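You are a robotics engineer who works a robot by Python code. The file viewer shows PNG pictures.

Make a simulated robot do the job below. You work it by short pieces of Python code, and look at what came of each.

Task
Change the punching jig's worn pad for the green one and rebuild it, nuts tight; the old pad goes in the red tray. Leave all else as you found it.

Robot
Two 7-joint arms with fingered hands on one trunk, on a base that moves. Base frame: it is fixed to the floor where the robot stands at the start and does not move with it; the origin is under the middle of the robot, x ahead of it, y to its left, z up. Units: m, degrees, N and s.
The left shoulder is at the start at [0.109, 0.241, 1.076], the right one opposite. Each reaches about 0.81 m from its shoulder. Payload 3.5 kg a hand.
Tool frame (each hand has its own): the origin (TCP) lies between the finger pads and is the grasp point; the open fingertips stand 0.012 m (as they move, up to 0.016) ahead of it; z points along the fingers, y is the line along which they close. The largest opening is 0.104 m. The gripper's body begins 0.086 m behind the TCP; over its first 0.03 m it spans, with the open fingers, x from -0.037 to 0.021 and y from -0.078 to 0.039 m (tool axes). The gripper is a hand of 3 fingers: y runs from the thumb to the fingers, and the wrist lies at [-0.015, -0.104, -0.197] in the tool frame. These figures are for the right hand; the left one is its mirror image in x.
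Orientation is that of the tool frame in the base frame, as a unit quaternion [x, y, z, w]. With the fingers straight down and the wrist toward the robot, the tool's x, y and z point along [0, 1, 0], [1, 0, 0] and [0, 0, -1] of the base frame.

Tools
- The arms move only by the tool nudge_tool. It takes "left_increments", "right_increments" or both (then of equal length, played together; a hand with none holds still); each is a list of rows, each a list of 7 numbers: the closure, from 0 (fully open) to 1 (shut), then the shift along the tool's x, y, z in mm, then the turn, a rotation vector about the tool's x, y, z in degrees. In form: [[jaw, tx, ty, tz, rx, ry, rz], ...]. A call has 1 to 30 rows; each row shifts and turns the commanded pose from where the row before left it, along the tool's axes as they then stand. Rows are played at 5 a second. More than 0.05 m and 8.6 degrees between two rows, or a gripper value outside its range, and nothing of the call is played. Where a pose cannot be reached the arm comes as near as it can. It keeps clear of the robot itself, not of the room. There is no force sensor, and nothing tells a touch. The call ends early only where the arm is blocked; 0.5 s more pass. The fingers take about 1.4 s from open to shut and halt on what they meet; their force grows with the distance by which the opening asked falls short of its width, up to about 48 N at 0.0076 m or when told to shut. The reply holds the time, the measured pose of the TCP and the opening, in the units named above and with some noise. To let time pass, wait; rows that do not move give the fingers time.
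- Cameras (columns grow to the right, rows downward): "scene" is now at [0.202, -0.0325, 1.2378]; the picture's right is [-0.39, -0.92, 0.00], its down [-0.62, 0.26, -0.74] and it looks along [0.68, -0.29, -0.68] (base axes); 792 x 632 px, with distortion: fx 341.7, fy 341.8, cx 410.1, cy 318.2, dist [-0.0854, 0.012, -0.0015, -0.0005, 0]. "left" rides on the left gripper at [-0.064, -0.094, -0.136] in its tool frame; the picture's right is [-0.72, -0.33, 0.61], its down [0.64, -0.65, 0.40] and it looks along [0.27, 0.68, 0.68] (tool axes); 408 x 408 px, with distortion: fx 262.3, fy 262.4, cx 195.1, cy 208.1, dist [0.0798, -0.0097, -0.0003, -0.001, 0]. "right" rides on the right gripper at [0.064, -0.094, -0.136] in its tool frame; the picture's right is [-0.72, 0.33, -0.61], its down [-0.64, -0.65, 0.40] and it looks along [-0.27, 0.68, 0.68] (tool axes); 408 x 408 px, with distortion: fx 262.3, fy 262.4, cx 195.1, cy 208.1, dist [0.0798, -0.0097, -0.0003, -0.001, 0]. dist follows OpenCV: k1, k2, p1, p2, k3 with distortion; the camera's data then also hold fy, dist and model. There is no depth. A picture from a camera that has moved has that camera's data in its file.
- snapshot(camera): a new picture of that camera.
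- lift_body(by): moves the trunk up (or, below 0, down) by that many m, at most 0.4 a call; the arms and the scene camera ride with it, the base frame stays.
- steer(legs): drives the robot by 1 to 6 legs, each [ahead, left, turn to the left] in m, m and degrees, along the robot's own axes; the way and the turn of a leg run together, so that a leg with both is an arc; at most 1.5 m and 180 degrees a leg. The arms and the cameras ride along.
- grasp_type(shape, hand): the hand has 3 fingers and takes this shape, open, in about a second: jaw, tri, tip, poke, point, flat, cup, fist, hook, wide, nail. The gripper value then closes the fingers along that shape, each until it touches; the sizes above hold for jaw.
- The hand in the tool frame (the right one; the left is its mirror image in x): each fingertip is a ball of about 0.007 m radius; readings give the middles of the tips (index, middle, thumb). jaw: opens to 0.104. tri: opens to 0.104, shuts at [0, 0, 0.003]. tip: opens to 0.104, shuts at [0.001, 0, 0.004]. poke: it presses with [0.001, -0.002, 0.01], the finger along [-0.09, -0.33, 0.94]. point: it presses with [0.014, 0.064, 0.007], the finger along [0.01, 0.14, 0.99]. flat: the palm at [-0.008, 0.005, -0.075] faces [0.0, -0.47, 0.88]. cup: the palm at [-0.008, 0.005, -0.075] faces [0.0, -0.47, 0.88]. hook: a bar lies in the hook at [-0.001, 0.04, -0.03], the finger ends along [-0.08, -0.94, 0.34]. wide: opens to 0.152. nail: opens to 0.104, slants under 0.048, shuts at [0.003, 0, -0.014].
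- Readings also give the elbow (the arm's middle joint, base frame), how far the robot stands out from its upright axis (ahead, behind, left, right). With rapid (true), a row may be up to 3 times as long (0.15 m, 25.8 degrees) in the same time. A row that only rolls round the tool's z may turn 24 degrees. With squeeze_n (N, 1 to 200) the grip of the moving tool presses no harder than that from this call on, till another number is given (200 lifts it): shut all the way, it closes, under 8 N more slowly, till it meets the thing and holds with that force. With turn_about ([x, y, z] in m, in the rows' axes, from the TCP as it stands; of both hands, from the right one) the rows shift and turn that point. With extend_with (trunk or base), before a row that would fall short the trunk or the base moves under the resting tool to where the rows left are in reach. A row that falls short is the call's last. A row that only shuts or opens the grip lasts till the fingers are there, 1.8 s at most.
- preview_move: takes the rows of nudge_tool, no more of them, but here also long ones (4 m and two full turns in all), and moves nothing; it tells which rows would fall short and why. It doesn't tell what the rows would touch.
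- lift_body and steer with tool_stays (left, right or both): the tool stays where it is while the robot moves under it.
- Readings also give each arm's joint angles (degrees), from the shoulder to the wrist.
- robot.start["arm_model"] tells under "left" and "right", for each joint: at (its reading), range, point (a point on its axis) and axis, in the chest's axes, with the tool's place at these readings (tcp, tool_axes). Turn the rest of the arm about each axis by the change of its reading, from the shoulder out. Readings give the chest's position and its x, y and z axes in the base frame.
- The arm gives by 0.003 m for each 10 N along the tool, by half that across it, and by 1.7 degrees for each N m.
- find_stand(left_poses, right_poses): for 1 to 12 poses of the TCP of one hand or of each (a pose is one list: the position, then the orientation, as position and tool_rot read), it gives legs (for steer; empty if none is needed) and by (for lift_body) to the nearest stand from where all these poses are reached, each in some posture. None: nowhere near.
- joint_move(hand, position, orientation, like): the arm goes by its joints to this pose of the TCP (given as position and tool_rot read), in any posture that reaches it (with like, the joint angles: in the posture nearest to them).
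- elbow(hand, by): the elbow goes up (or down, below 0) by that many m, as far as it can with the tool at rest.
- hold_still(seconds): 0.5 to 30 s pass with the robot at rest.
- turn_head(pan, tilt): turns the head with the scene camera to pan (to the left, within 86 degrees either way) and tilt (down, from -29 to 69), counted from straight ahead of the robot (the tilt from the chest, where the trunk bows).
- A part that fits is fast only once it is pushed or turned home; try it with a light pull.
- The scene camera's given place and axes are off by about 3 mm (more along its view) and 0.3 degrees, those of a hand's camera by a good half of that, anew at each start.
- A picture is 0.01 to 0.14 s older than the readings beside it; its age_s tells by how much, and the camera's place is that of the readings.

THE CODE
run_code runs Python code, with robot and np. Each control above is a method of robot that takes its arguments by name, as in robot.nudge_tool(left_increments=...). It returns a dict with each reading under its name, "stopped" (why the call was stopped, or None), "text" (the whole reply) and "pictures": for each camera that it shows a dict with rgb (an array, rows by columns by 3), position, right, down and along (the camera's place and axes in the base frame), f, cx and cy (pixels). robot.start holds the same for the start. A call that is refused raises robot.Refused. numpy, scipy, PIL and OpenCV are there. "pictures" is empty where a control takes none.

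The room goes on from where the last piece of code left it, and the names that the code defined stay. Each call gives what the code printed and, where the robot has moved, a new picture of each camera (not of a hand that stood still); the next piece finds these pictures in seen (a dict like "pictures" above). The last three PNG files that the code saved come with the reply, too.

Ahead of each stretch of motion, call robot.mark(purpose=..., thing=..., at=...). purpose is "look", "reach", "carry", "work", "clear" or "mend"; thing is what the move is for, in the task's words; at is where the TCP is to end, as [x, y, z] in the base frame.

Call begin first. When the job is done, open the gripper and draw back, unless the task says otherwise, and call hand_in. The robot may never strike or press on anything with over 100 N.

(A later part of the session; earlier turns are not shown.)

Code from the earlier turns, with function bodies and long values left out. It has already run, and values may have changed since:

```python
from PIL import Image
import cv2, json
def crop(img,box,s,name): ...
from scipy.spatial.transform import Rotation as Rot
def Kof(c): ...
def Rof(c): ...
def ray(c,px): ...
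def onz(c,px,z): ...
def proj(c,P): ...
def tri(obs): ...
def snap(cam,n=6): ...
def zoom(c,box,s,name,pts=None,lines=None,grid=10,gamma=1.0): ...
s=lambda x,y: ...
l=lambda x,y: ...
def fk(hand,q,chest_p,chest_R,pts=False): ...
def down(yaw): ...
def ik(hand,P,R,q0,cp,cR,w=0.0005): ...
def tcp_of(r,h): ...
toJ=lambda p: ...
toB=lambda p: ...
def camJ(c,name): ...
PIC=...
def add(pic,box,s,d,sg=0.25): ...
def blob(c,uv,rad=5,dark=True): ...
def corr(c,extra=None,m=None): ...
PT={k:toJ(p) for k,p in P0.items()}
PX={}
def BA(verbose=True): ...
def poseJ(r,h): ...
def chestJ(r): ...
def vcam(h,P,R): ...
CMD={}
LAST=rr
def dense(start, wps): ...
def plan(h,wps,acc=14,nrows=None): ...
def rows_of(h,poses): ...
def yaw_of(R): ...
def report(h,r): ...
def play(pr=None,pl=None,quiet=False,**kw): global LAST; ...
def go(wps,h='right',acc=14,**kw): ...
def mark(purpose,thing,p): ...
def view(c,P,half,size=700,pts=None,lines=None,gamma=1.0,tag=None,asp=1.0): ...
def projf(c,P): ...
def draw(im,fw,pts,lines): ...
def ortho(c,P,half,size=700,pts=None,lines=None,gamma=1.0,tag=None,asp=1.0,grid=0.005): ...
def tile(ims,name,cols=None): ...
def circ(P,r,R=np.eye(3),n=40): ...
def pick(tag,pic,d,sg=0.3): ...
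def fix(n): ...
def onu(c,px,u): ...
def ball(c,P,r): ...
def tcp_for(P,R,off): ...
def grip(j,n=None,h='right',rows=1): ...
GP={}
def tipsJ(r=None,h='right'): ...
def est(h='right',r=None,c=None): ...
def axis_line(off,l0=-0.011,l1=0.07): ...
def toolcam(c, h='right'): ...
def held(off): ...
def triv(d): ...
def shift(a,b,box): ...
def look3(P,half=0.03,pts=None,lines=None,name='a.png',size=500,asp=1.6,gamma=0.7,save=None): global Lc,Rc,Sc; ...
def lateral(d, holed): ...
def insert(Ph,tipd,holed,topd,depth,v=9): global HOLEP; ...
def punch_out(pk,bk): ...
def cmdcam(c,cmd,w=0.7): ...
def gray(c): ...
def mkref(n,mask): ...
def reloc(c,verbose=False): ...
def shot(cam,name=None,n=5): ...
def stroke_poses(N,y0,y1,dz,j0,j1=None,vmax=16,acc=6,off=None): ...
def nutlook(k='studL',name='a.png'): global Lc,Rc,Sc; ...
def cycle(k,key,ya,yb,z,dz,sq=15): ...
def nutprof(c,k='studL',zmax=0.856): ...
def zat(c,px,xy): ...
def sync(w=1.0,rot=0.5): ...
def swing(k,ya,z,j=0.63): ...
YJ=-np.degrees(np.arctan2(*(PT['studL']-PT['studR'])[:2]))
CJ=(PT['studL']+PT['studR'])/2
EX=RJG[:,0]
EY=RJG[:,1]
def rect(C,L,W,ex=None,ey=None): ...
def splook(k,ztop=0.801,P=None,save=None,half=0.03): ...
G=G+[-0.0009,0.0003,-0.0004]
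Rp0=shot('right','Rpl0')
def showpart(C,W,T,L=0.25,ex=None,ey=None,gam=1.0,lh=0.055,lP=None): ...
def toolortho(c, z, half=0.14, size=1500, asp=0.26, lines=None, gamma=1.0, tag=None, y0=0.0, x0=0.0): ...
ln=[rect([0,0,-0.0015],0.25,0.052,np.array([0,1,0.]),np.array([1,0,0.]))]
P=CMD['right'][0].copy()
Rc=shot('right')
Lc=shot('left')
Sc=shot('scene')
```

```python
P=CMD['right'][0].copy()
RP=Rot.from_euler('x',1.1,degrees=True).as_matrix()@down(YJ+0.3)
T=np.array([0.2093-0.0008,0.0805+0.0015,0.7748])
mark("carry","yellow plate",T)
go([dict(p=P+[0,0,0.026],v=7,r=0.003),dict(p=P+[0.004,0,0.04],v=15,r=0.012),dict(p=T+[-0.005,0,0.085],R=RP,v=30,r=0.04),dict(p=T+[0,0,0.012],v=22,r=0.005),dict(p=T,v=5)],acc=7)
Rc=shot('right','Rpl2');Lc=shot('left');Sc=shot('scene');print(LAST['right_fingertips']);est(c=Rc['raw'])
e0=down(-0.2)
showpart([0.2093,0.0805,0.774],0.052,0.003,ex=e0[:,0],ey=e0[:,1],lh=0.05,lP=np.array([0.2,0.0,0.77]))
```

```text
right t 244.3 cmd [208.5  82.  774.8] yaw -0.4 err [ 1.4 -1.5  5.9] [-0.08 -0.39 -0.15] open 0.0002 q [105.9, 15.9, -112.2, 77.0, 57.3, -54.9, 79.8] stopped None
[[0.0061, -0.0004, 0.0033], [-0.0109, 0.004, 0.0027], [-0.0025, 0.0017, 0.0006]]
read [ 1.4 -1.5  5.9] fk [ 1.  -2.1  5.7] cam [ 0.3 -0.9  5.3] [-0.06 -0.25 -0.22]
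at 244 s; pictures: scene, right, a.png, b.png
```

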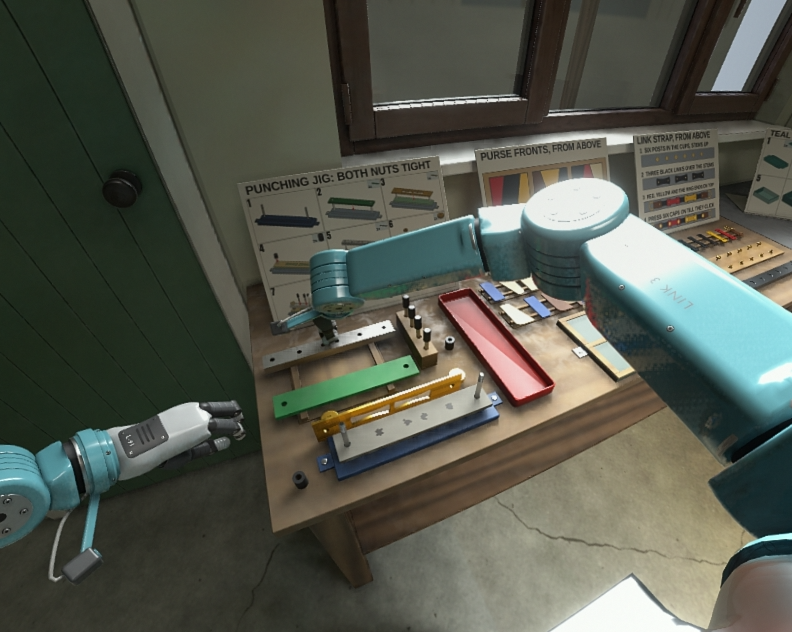

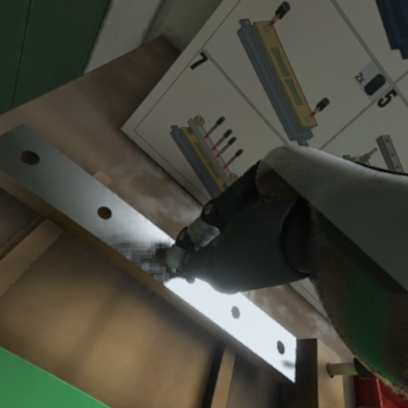

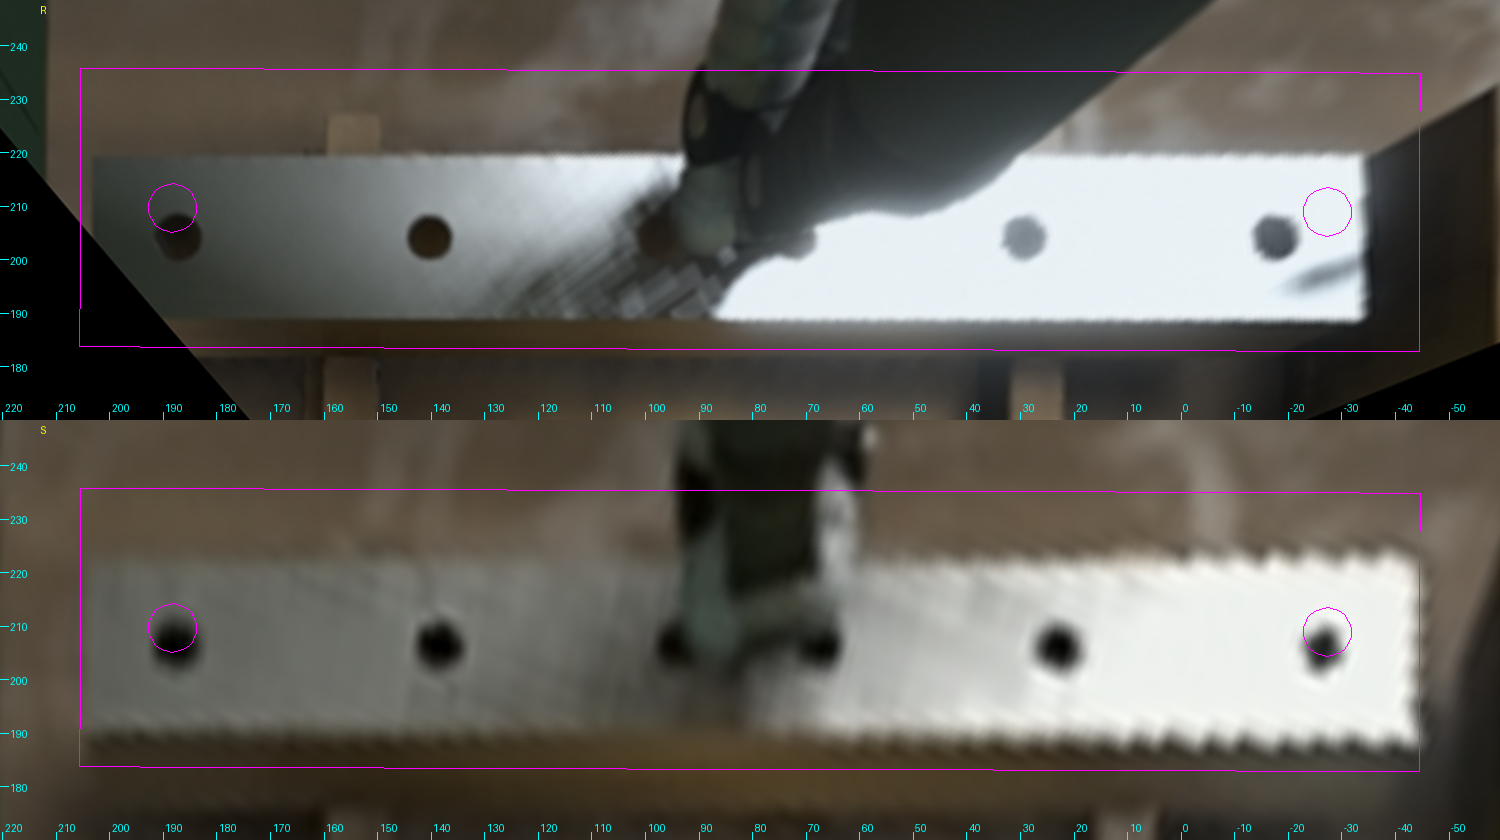

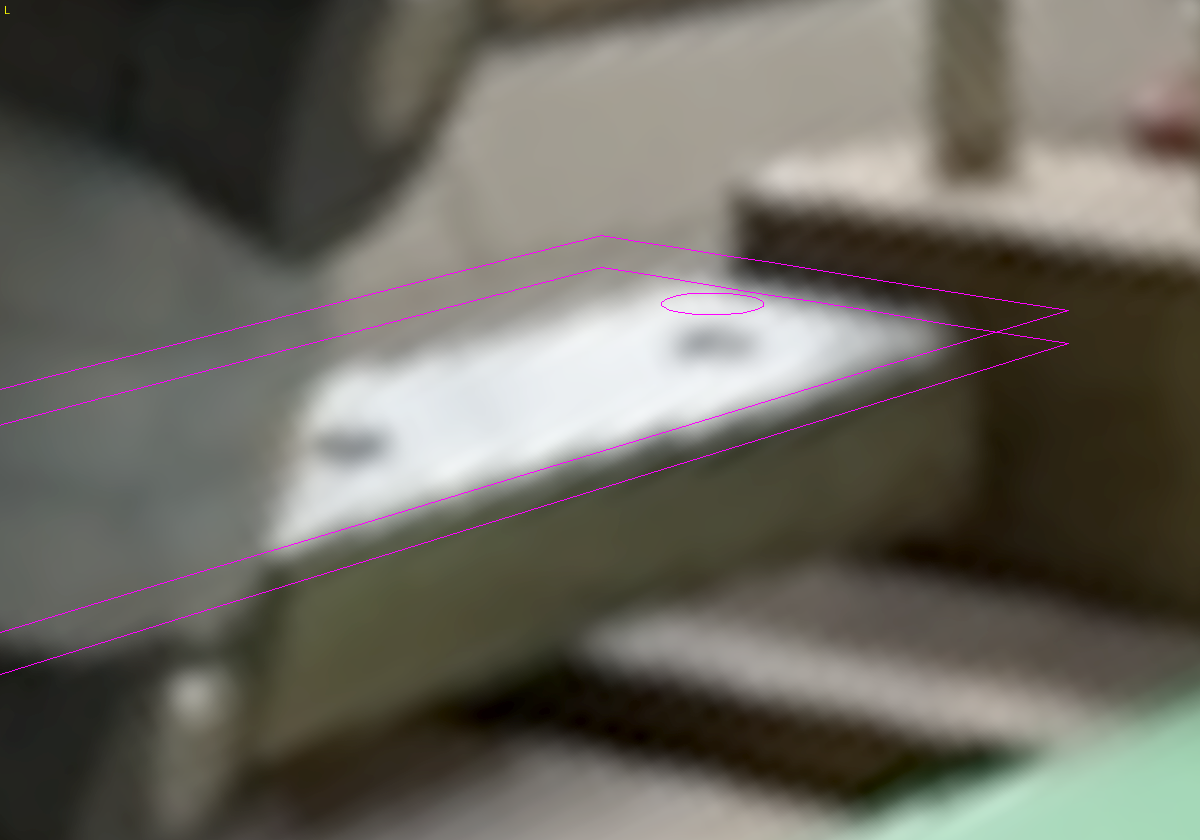

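```python
Sm=Sc;Lm=Lc
view(Sm,(0.035,0.01,0.765),0.16,1600,asp=0.5,tag='S').save('a.png')
view(Lm,(0.035,0.07,0.77),0.075,1400,asp=0.75,tag='L',gamma=0.75).save('b.png')
```

```text
at 244 s; pictures: a.png, b.png
```

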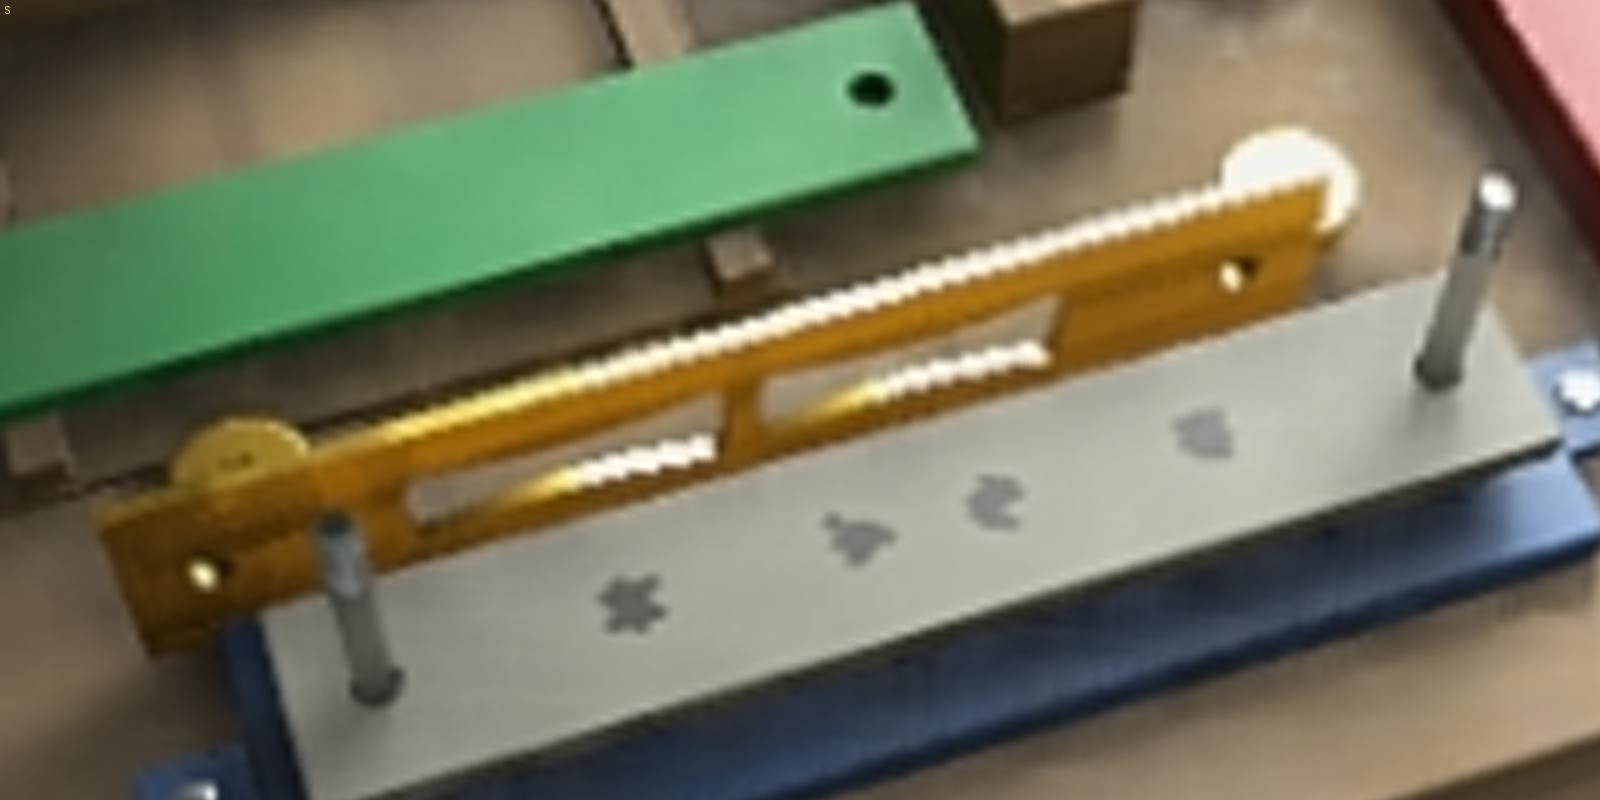

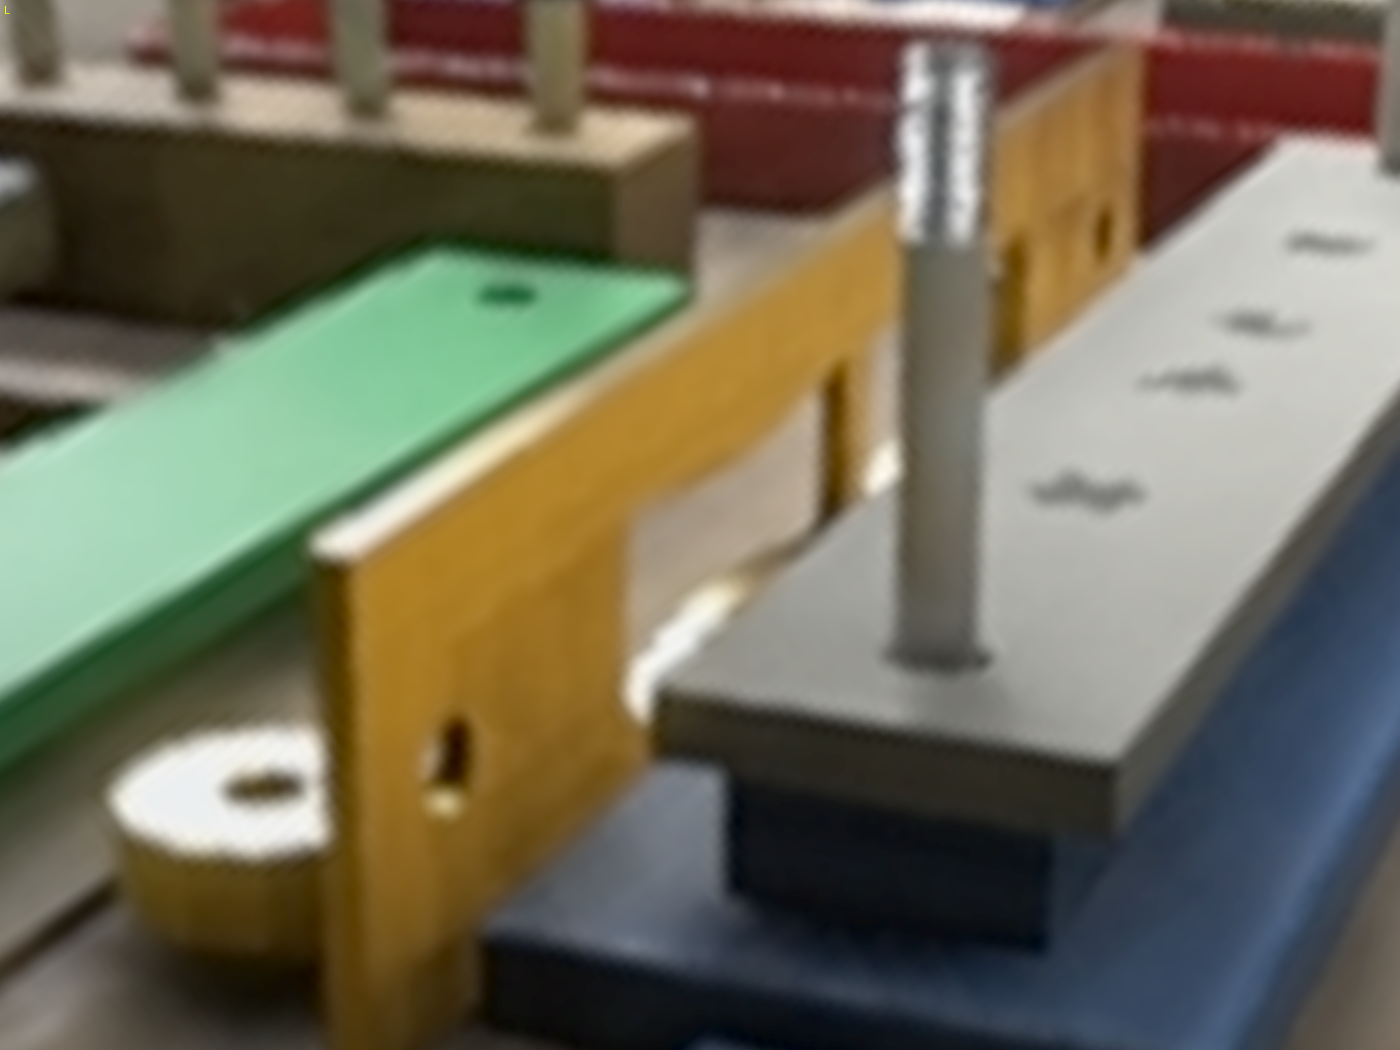

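```python
for n,d in dict(tl=dict(L=(335,549),S=(103,513)),tr=dict(L=(1130,45),S=(1322,176)),hl=dict(L=(452,762),S=(212,572)),hr=dict(L=(1106,232),S=(1239,274)),nutL=dict(L=(263,788),S=(240,463))).items():
    P,e=triv(d);print(n,(P*1e3).round(1),e); PT['pl_'+n]=P
def face(c,O,ex,ey,L=0.25,W=0.052,k=0.0002):
    xs=np.arange(L/2,-L/2,-k);ys=np.arange(W/2,-W/2,-k);X,Y=np.meshgrid(xs,ys)
    uv=projf(c,np.array(O)+np.outer(X.ravel(),ex)+np.outer(Y.ravel(),ey)).reshape(*X.shape,2).astype(np.float32)
    return cv2.remap(c['rgb'].astype(np.float32),uv[...,0],uv[...,1],cv2.INTER_CUBIC)
def grain(img,sx=25,sy=22,g=14):
    a=np.log(img[...,:2].mean(2).clip(0)+5);a=cv2.GaussianBlur(a,(0,0),sigmaX=sx,sigmaY=1.5);a=a-cv2.GaussianBlur(a,(0,0),sigmaX=1,sigmaY=sy)
    return Image.fromarray(np.clip(128+a*128*g,0,255).astype(np.uint8))
O=[CJ[0],CJ[1],0.778]
ims=[]
for n in('R17','R15','R16','RspL1'):
    f=face(corr(PIC[n]),O,EX,EY);ims+=[grain(f,sx=12)]
ex=PT['pl_tl']-PT['pl_tr'];ex/=np.linalg.norm(ex);O2=(PT['pl_hl']+PT['pl_hr'])/2
for c in(Sm,Lm): ims+=[grain(face(c,O2,ex,[0,0,1.]),sx=12,g=8)]
tile(ims,'a.png',1)
```

```text
tl [ 37.6 144.9 791.9] [[-0.2, 0.09], [0.07, 0.13]]
tr [ 34.  -99.7 792.2] [[0.24, -0.14], [-0.12, -0.23]]
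hl [ 34.7 129.8 766.6] [[0.02, -0.01], [-0.01, -0.01]]
hr [ 32.8 -84.9 766.8] [[0.02, -0.01], [-0.01, -0.01]]
nutL [ 62.7 118.7 755.5] [[-1.22, 0.5], [0.45, 0.8]]
at 244 s; pictures: a.png
```

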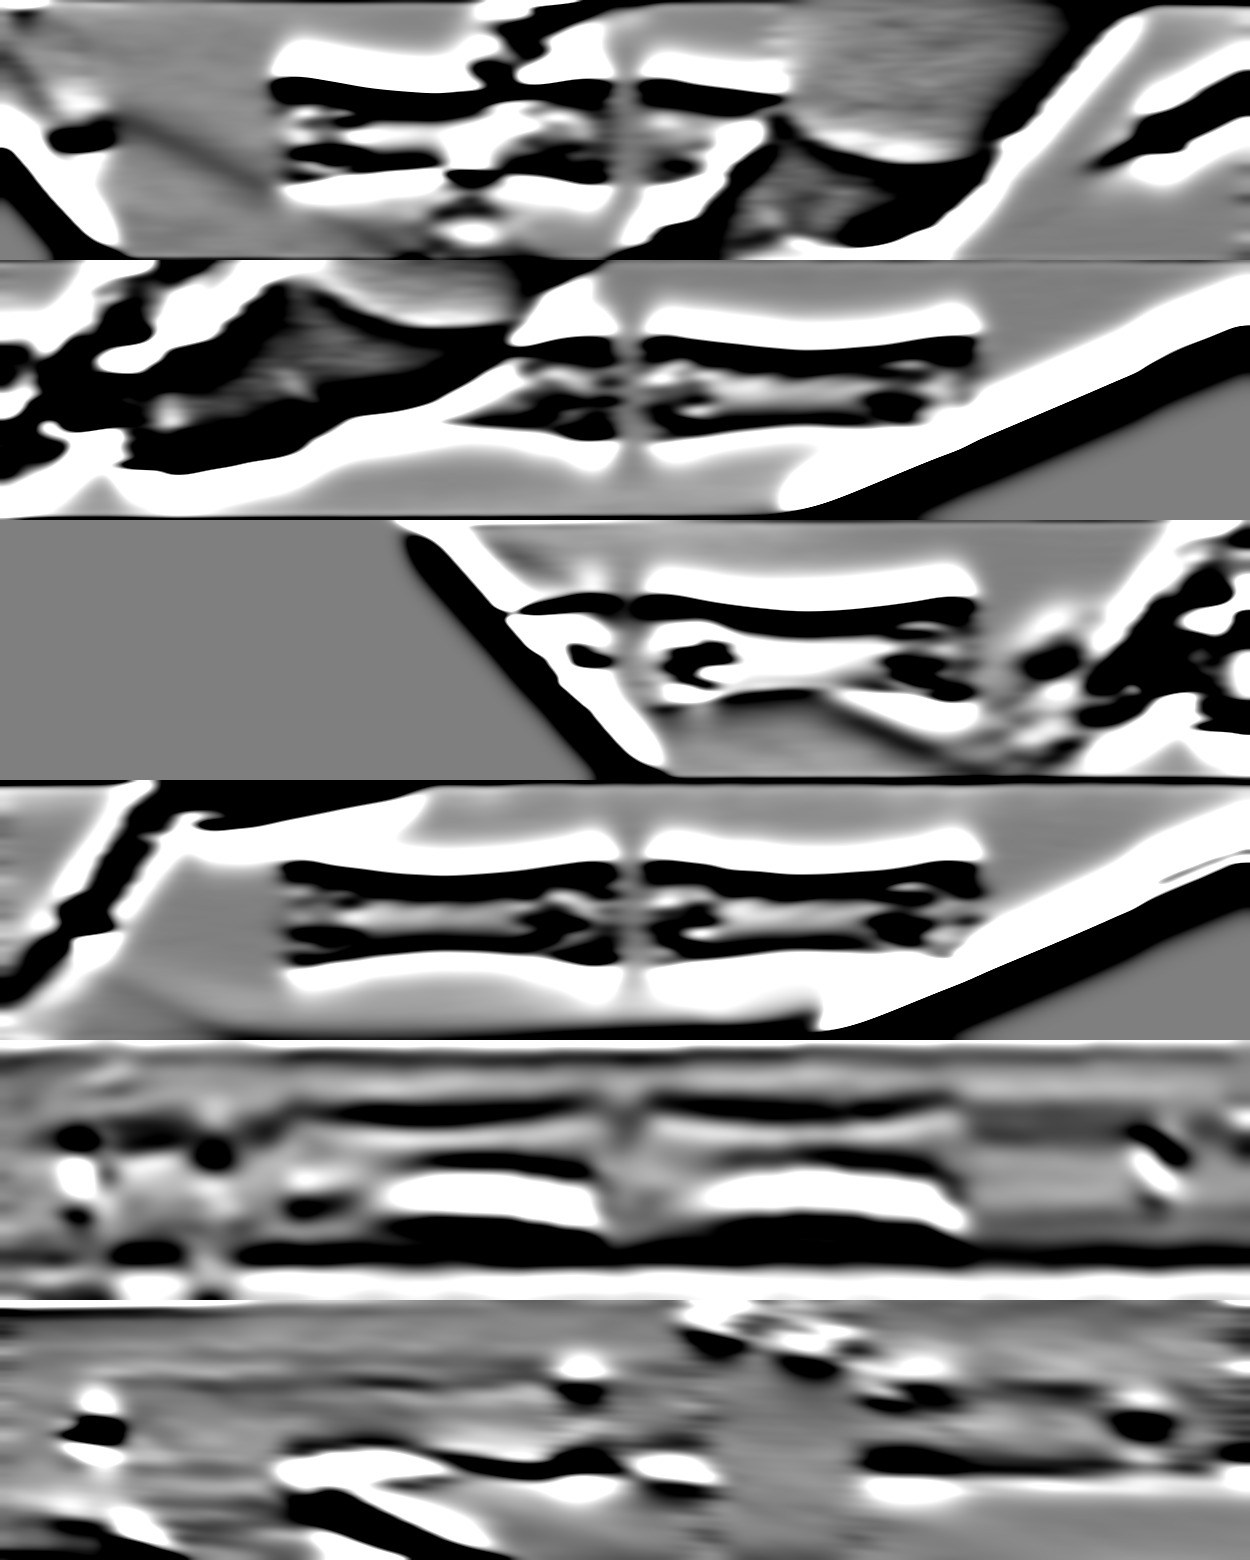

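```python
def grain2(img,sx=8,sy=5,g=40):
    a=np.log(img[...,:2].mean(2).clip(0)+5);a=cv2.GaussianBlur(a,(0,0),sigmaX=sx,sigmaY=1.0);a=a-cv2.GaussianBlur(a,(0,0),sigmaX=1,sigmaY=sy)
    return Image.fromarray(np.clip(128+a*128*g,0,255).astype(np.uint8))
tile([grain2(face(corr(PIC[n],PX.get(n)),O,EX,EY)) for n in('R17','Rpl0','R2','R3','R7','R14')],'a.png',1)
tile([Image.fromarray(face(corr(PIC[n],PX.get(n)),O,EX,EY,L=0.26,W=0.06).clip(0,255).astype(np.uint8)) for n in('R17','RspL1','R16','R3')],'b.png',1)
```

```text
at 244 s; pictures: a.png, b.png
```

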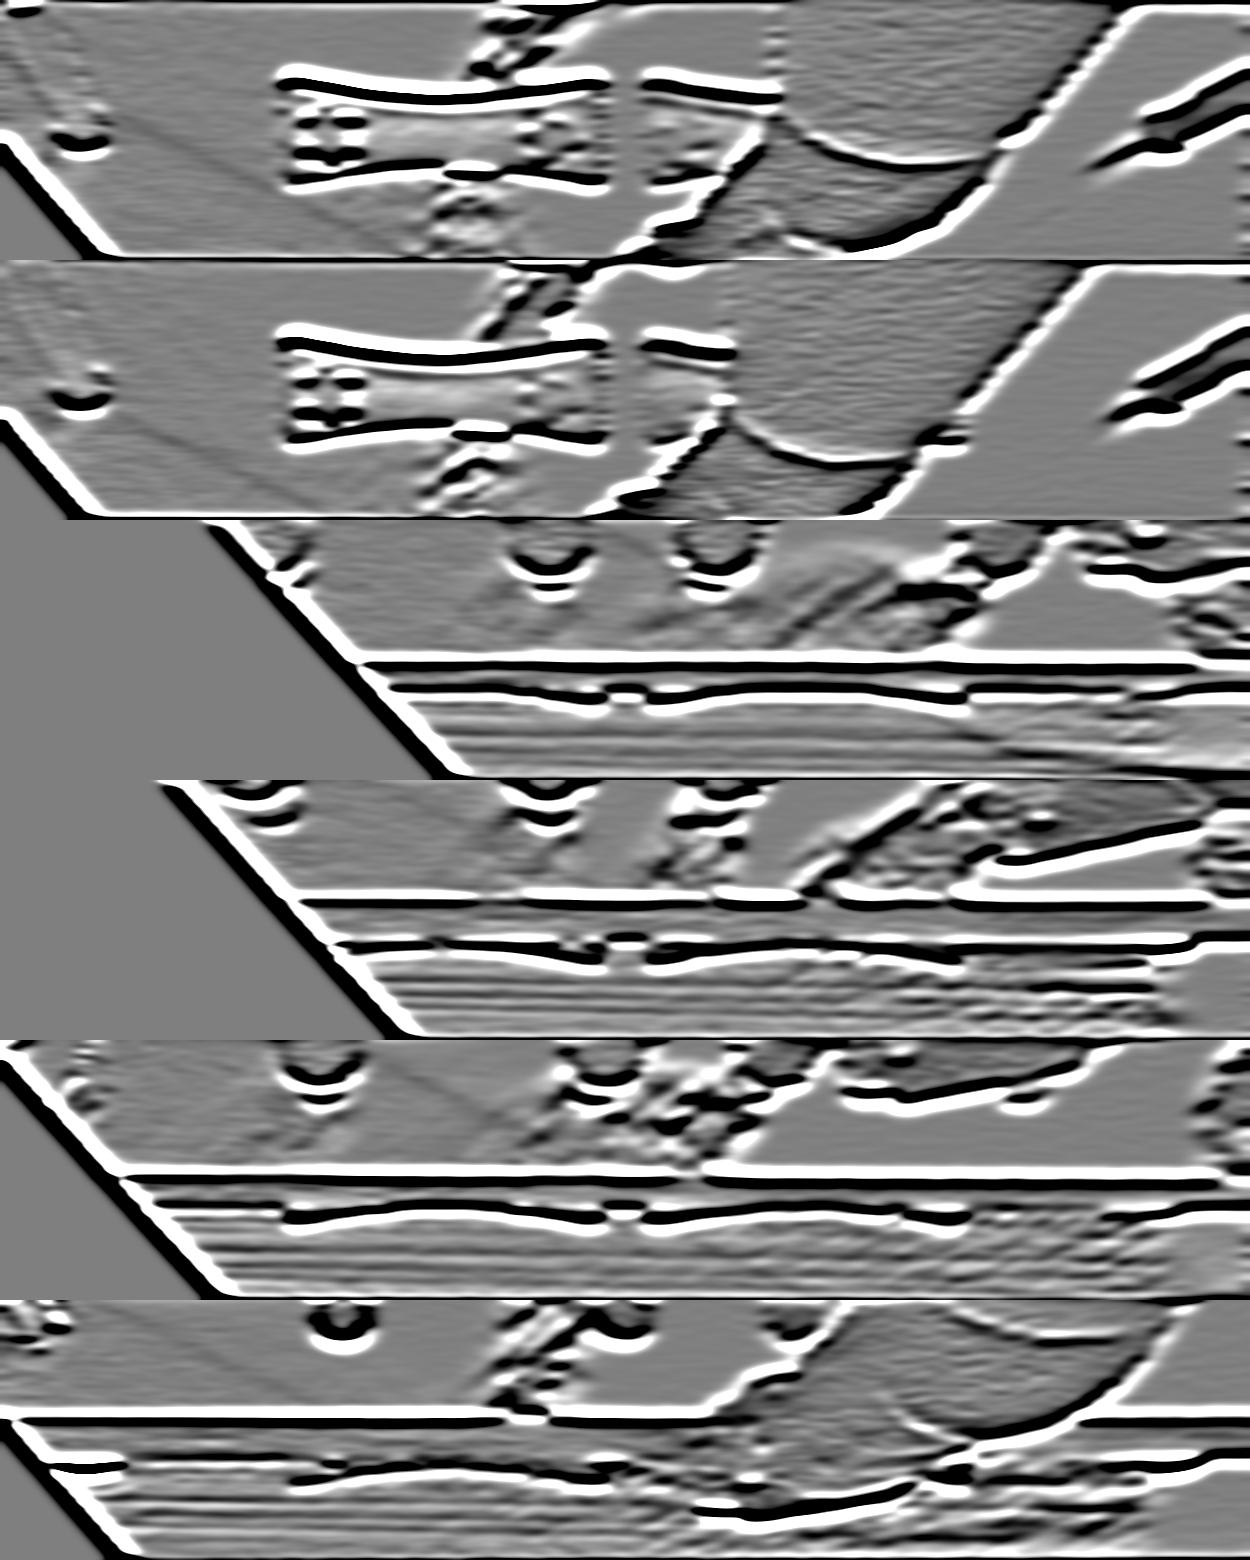

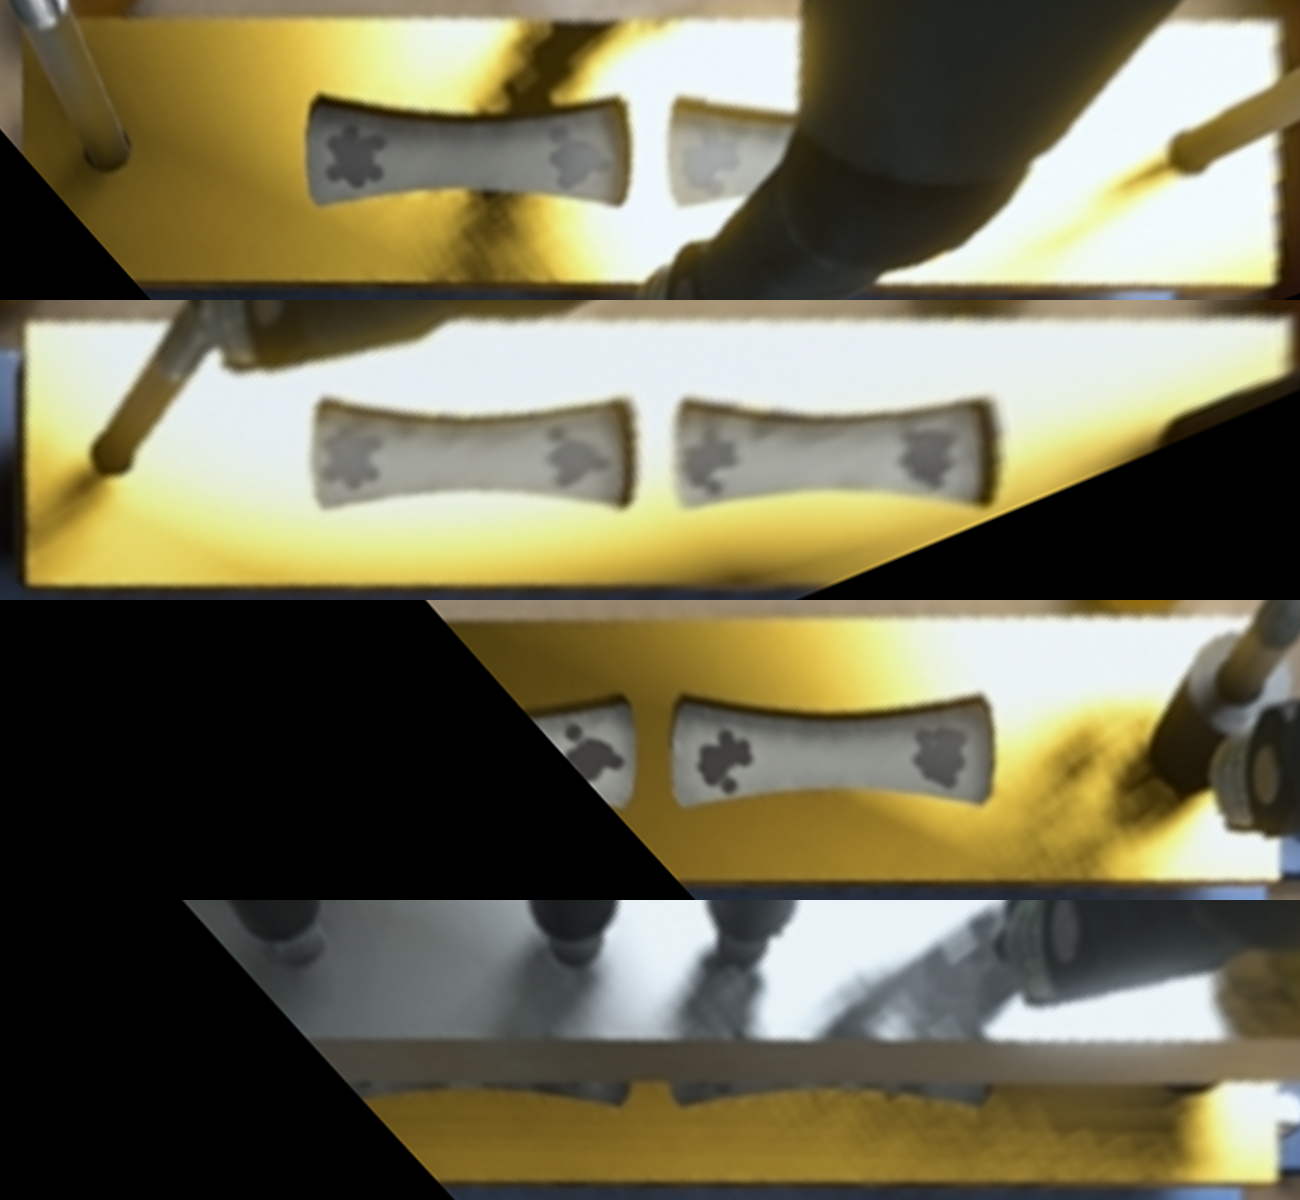

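```python
P=CMD['right'][0].copy()
OFFT=np.array([-0.0013,0.0,0.0037])
G=tcp_for([0.0358,0.0225,0.7845],down(-0.7),OFFT)
mark("mend","yellow plate",G)
go([dict(p=P+[0,0,0.018],v=12,r=0.004),dict(p=P+[-0.01,-0.003,0.07],jaw=0.8,v=30,r=0.035),dict(p=G+[0,0,0.07],R=down(-0.7),jaw=0.78,r=0.03),dict(p=G+[0,0,0.022],v=16)])
Rc=shot('right','R18');Lc=shot('left');Sc=shot('scene');print(LAST['right_fingertips']);est(c=Rc['raw'])
ex=down(-0.7)[:,0];ey=down(-0.7)[:,1]
ln=[rect([0.0358,0.0225,0.792],0.25,0.003,ex,ey)]
tile([ortho(c,(0.0358,0.0225,0.792),0.14,1500,lines=ln,asp=0.25,gamma=0.8,grid=0.01,tag=t) for c,t in((Rc,'R'),(Sc,'S'))],'a.png',1)
view(Lc,(0.0358,0.05,0.79),0.05,1000,lines=ln+[ball(Lc,t,0.007) for t in tipsJ()],asp=0.8,gamma=0.7,tag='L').save('b.png')
ortho(Sc,(0.2093,0.0805,0.771),0.14,1500,lines=[rect([0.2093,0.0805,0.771],0.25,0.032,down(-0.2)[:,0],down(-0.2)[:,1])],asp=0.25,grid=0.01).save('c.png')
```

```text
right t 247.2 cmd [ 35.8  23.8 810.2] yaw -0.7 err [0.5 0.5 0.2] [0.07 0.09 0.21] open 0.0197 q [115.0, 36.6, -116.4, 128.2, 45.5, -74.0, 104.0] stopped None
[[0.0064, 0.0181, 0.0038], [-0.0111, 0.0176, 0.0041], [-0.0003, -0.0194, 0.0024]]
read [0.5 0.5 0.2] fk [ 0.4 -0.2  0.5] cam [-0.8  0.9  2.3] [0.08 0.05 0.16]
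at 247 s; pictures: scene, right, a.png, b.png, c.png
```

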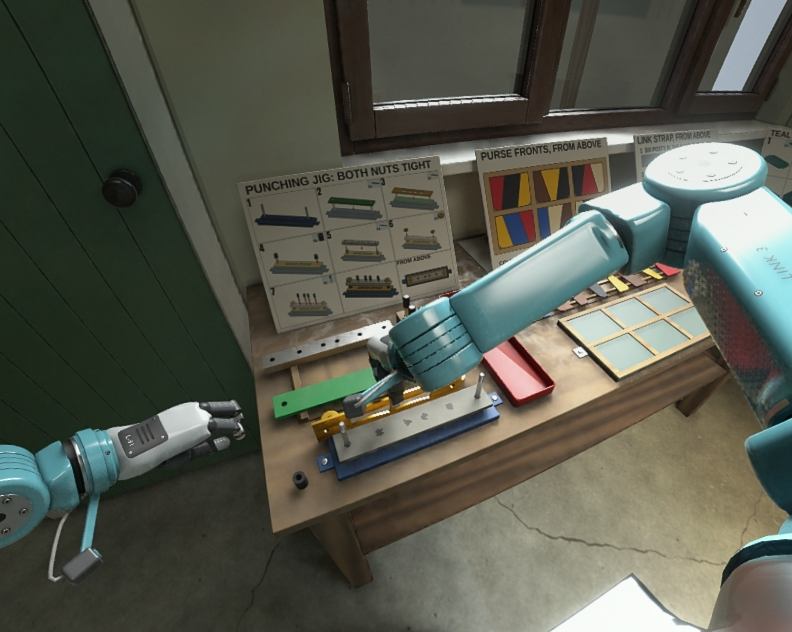

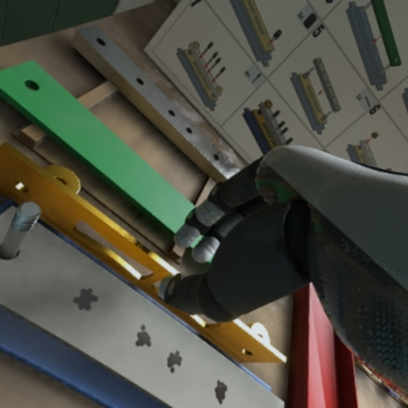

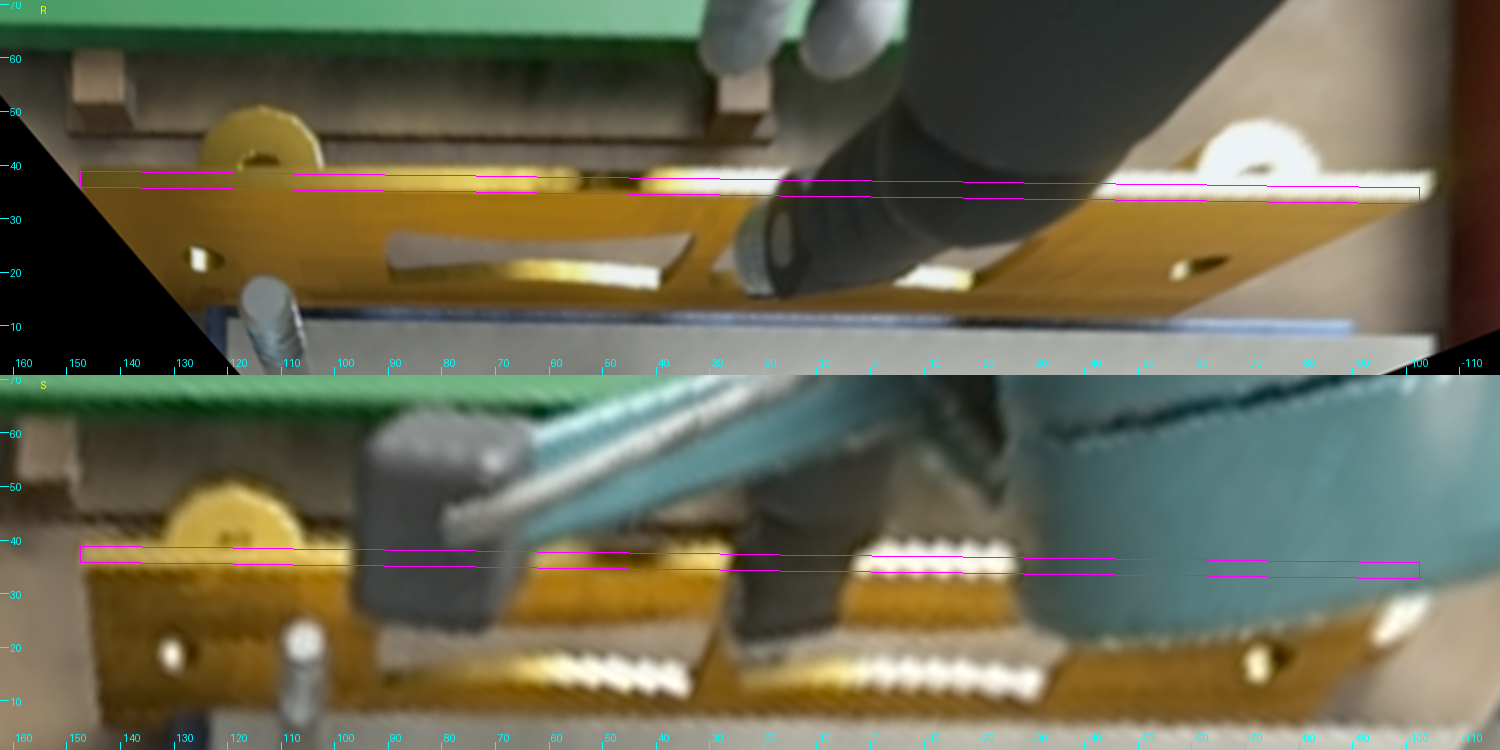

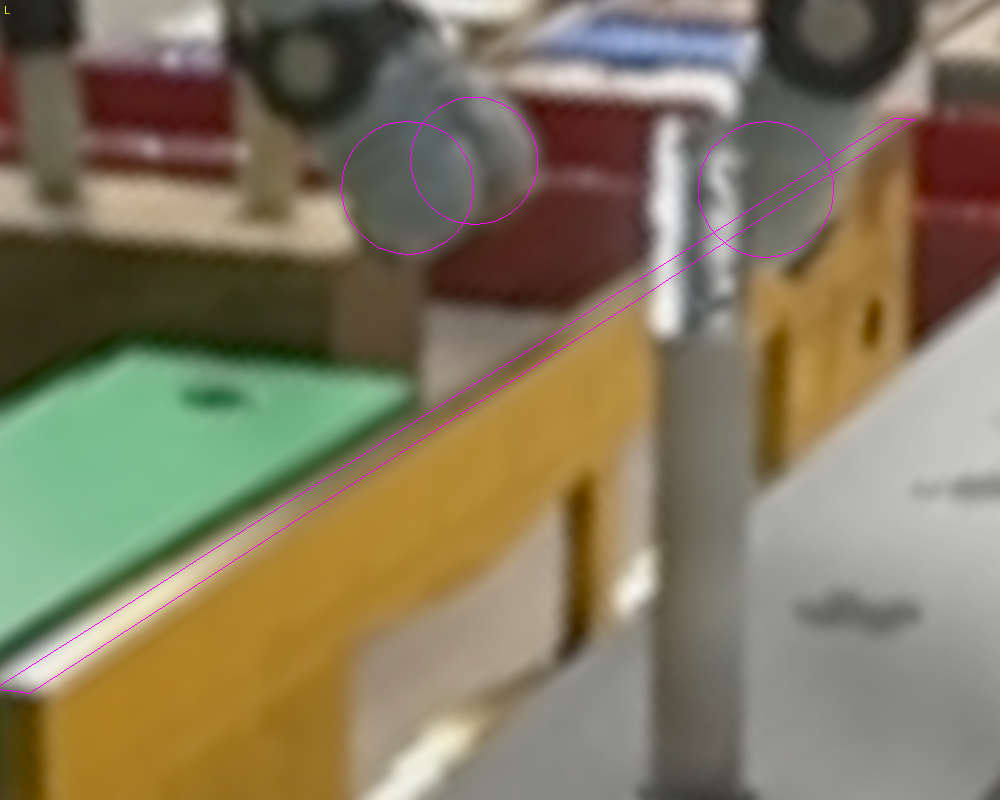

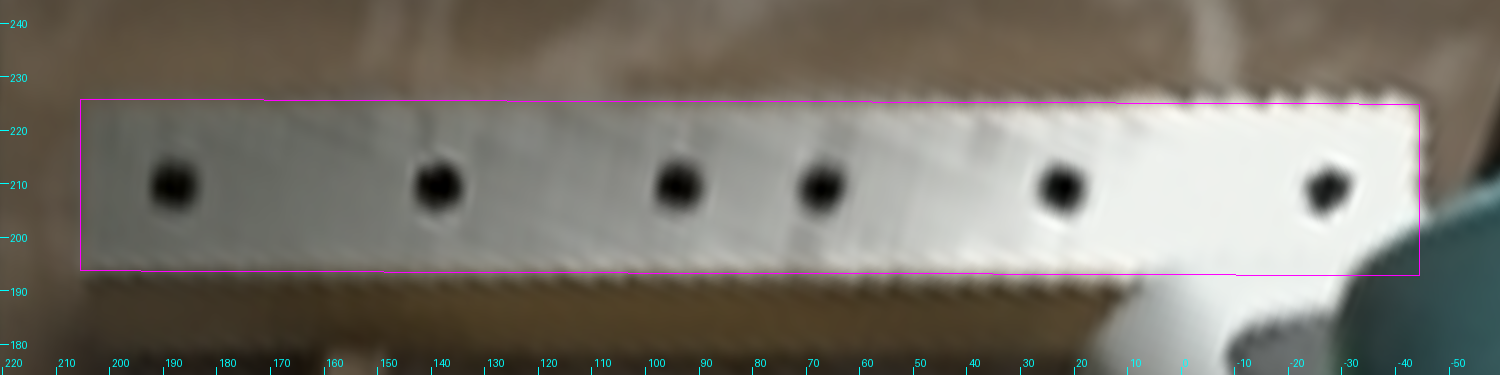

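```python
G=np.array([0.0358,0.0225,0.788])
go([dict(p=G+[0,0,0.01],jaw=0.84,v=8,r=0.004),dict(p=G,jaw=0.85,v=8)],acc=6)
grip(1.0,12)
go([dict(p=G+[0.0005,0,0.035],v=7)],acc=3)
Rc=shot('right','R19');Lc=shot('left');Sc=shot('scene');print(LAST['right_fingertips']);est(c=Rc['raw'])
C=np.array([0.0363,0.0215,0.827])
ln=[rect(C,0.25,0.0035,ex,ey),rect(C-[0,0,0.052],0.25,0.0035,ex,ey)]
tile([ortho(c,C,0.14,1500,lines=ln,asp=0.25,gamma=0.8,grid=0.01,tag=t) for c,t in((Rc,'R'),(Sc,'S'))],'a.png',1)
view(Lc,(0.0358,0.07,0.805),0.06,1000,lines=ln+[ball(Lc,t,0.007) for t in tipsJ()],asp=1.0,gamma=0.7,tag='L').save('b.png')
```

```text
right t 248.3 cmd [ 35.8  22.5 788. ] yaw -0.7 err [-0.5  0.2  0.2] [0.07 0.09 0.21] open 0.0151 q [111.7, 36.3, -117.7, 127.1, 41.5, -73.4, 105.1] stopped None
right t 249.4 cmd [ 35.8  22.5 788. ] yaw -0.7 err [-0.5  0.  -0.1] [0.07 0.09 0.21] open 0.0 q [111.7, 36.4, -117.7, 127.1, 41.4, -73.5, 105.1] stopped None
tips [[0.0061, 0.0061, 0.004], [-0.0112, 0.0073, 0.0047], [0.001, -0.0081, 0.0032]]
right t 251.3 cmd [ 36.3  22.5 823. ] yaw -0.7 err [ 1.  -0.4  0.5] [0.07 0.09 0.21] open 0.0 q [116.8, 37.4, -115.5, 128.9, 47.8, -74.3, 102.8] stopped None
[[0.0059, 0.0041, 0.0041], [-0.0107, 0.0028, 0.0017], [-0.0018, -0.0038, 0.0016]]
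read [ 1.  -0.4  0.5] fk [-0.1 -0.6  0. ] cam [-0.2 -1.2  1.2] [0.33 0.14 0.09]
at 251 s; pictures: scene, right, a.png, b.png
```

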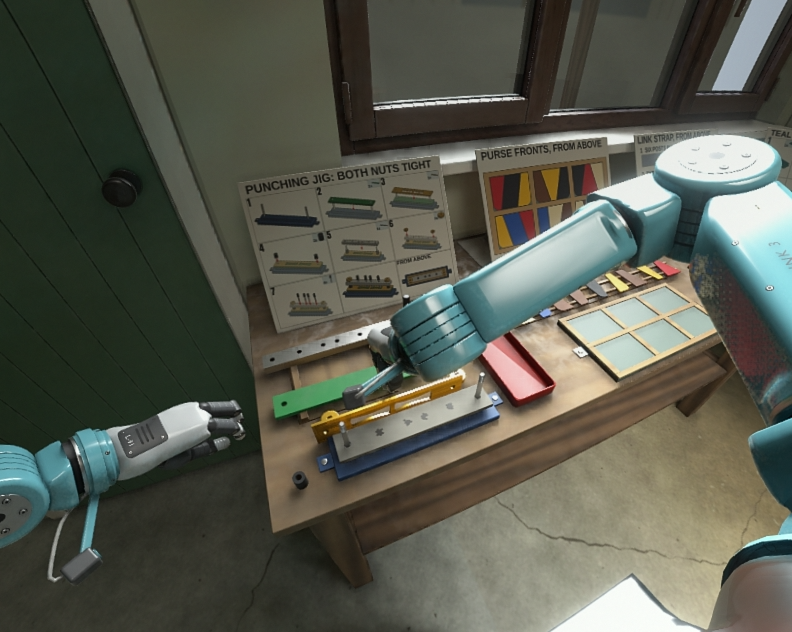

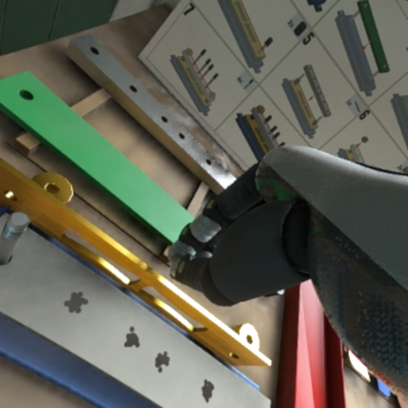

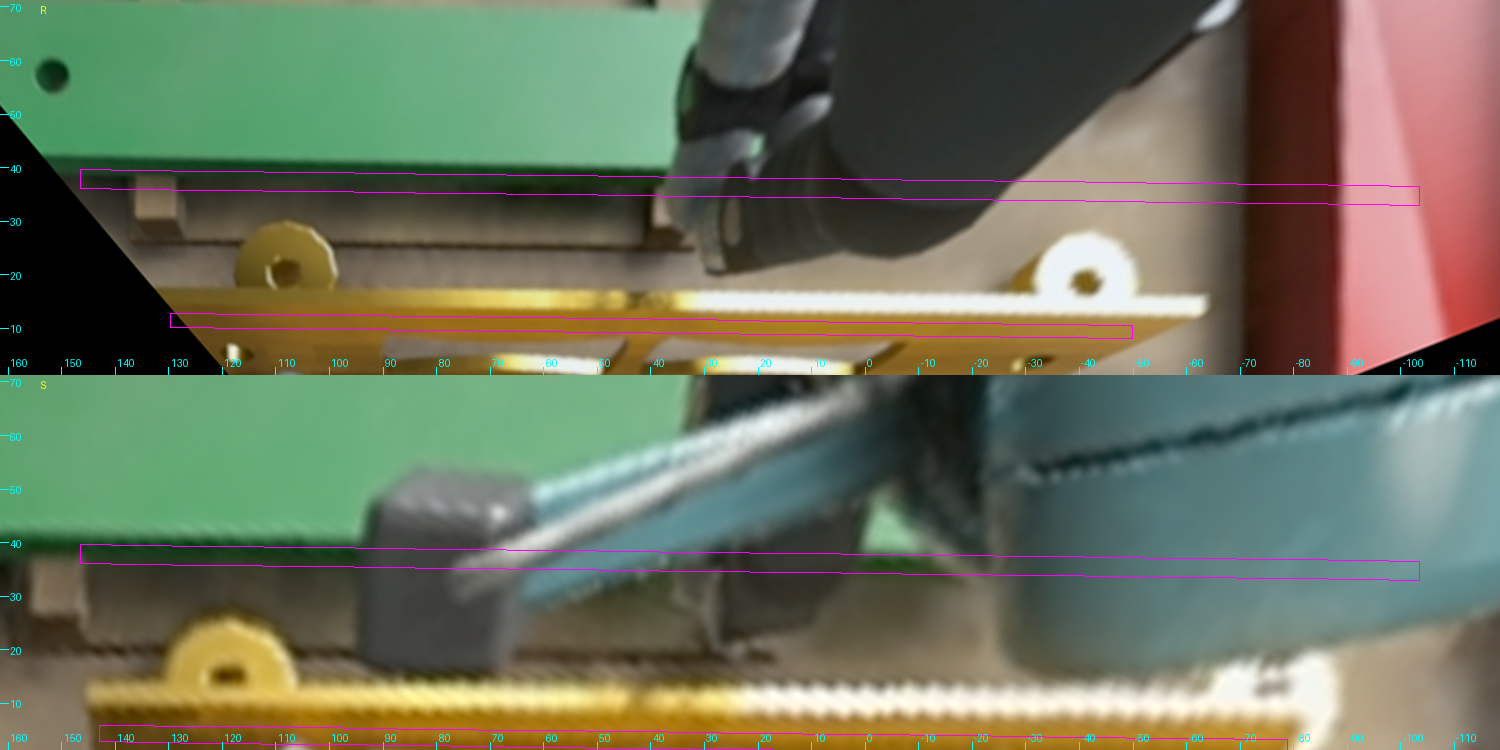

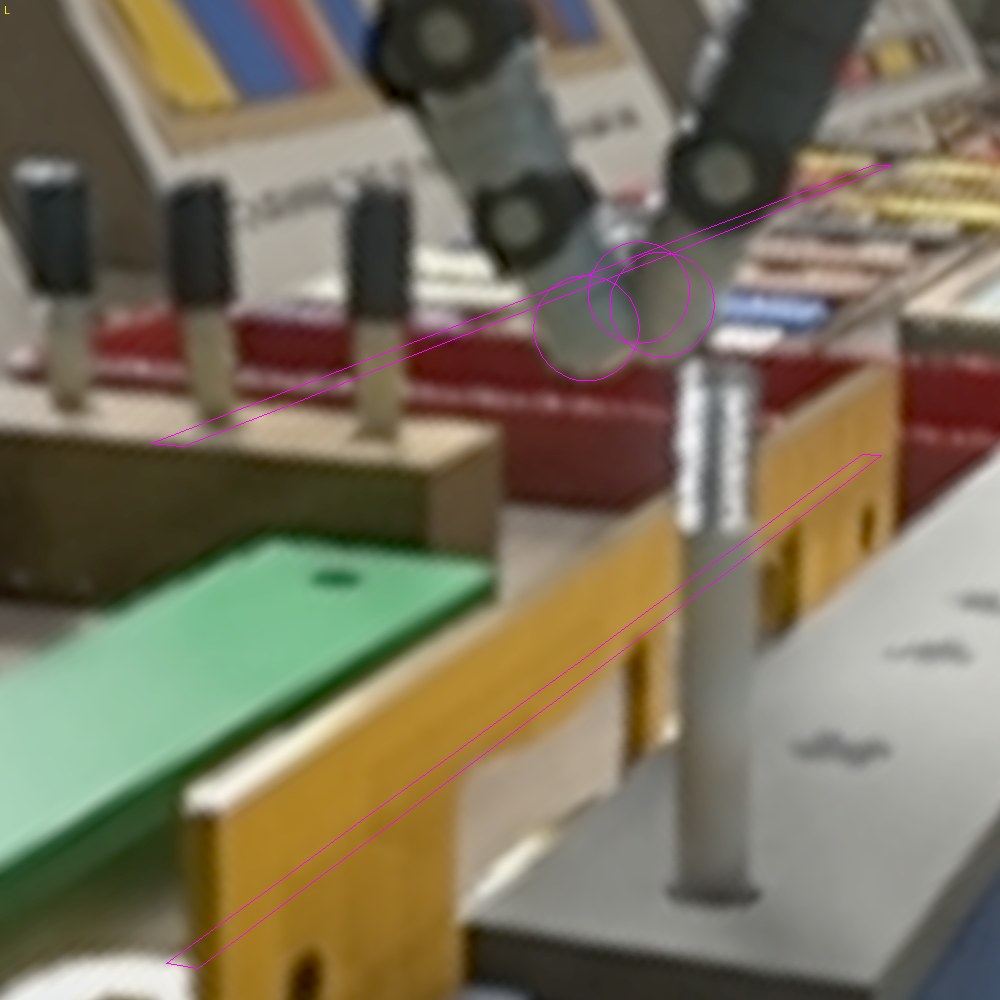

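```python
ln=[rect([0.0363,0.0215,0.792],0.25,0.0035,ex,ey)]
tile([ortho(c,(0.0358,0.0225,0.792),0.14,1500,lines=ln,asp=0.2,gamma=0.8,grid=0.01) for c in(corr(PIC['R18']),Rc)]+[ortho(c,(0.0358,0.0225,0.792),0.14,1500,lines=ln,asp=0.2,gamma=0.8,grid=0.01) for c in(Sm,Sc)],'a.png',1)
tile([view(c,(0.0358,0.13,0.77),0.035,600,lines=ln,gamma=0.7) for c in(Lm,Lc)],'b.png')
```

```text
at 251 s; pictures: a.png, b.png
```

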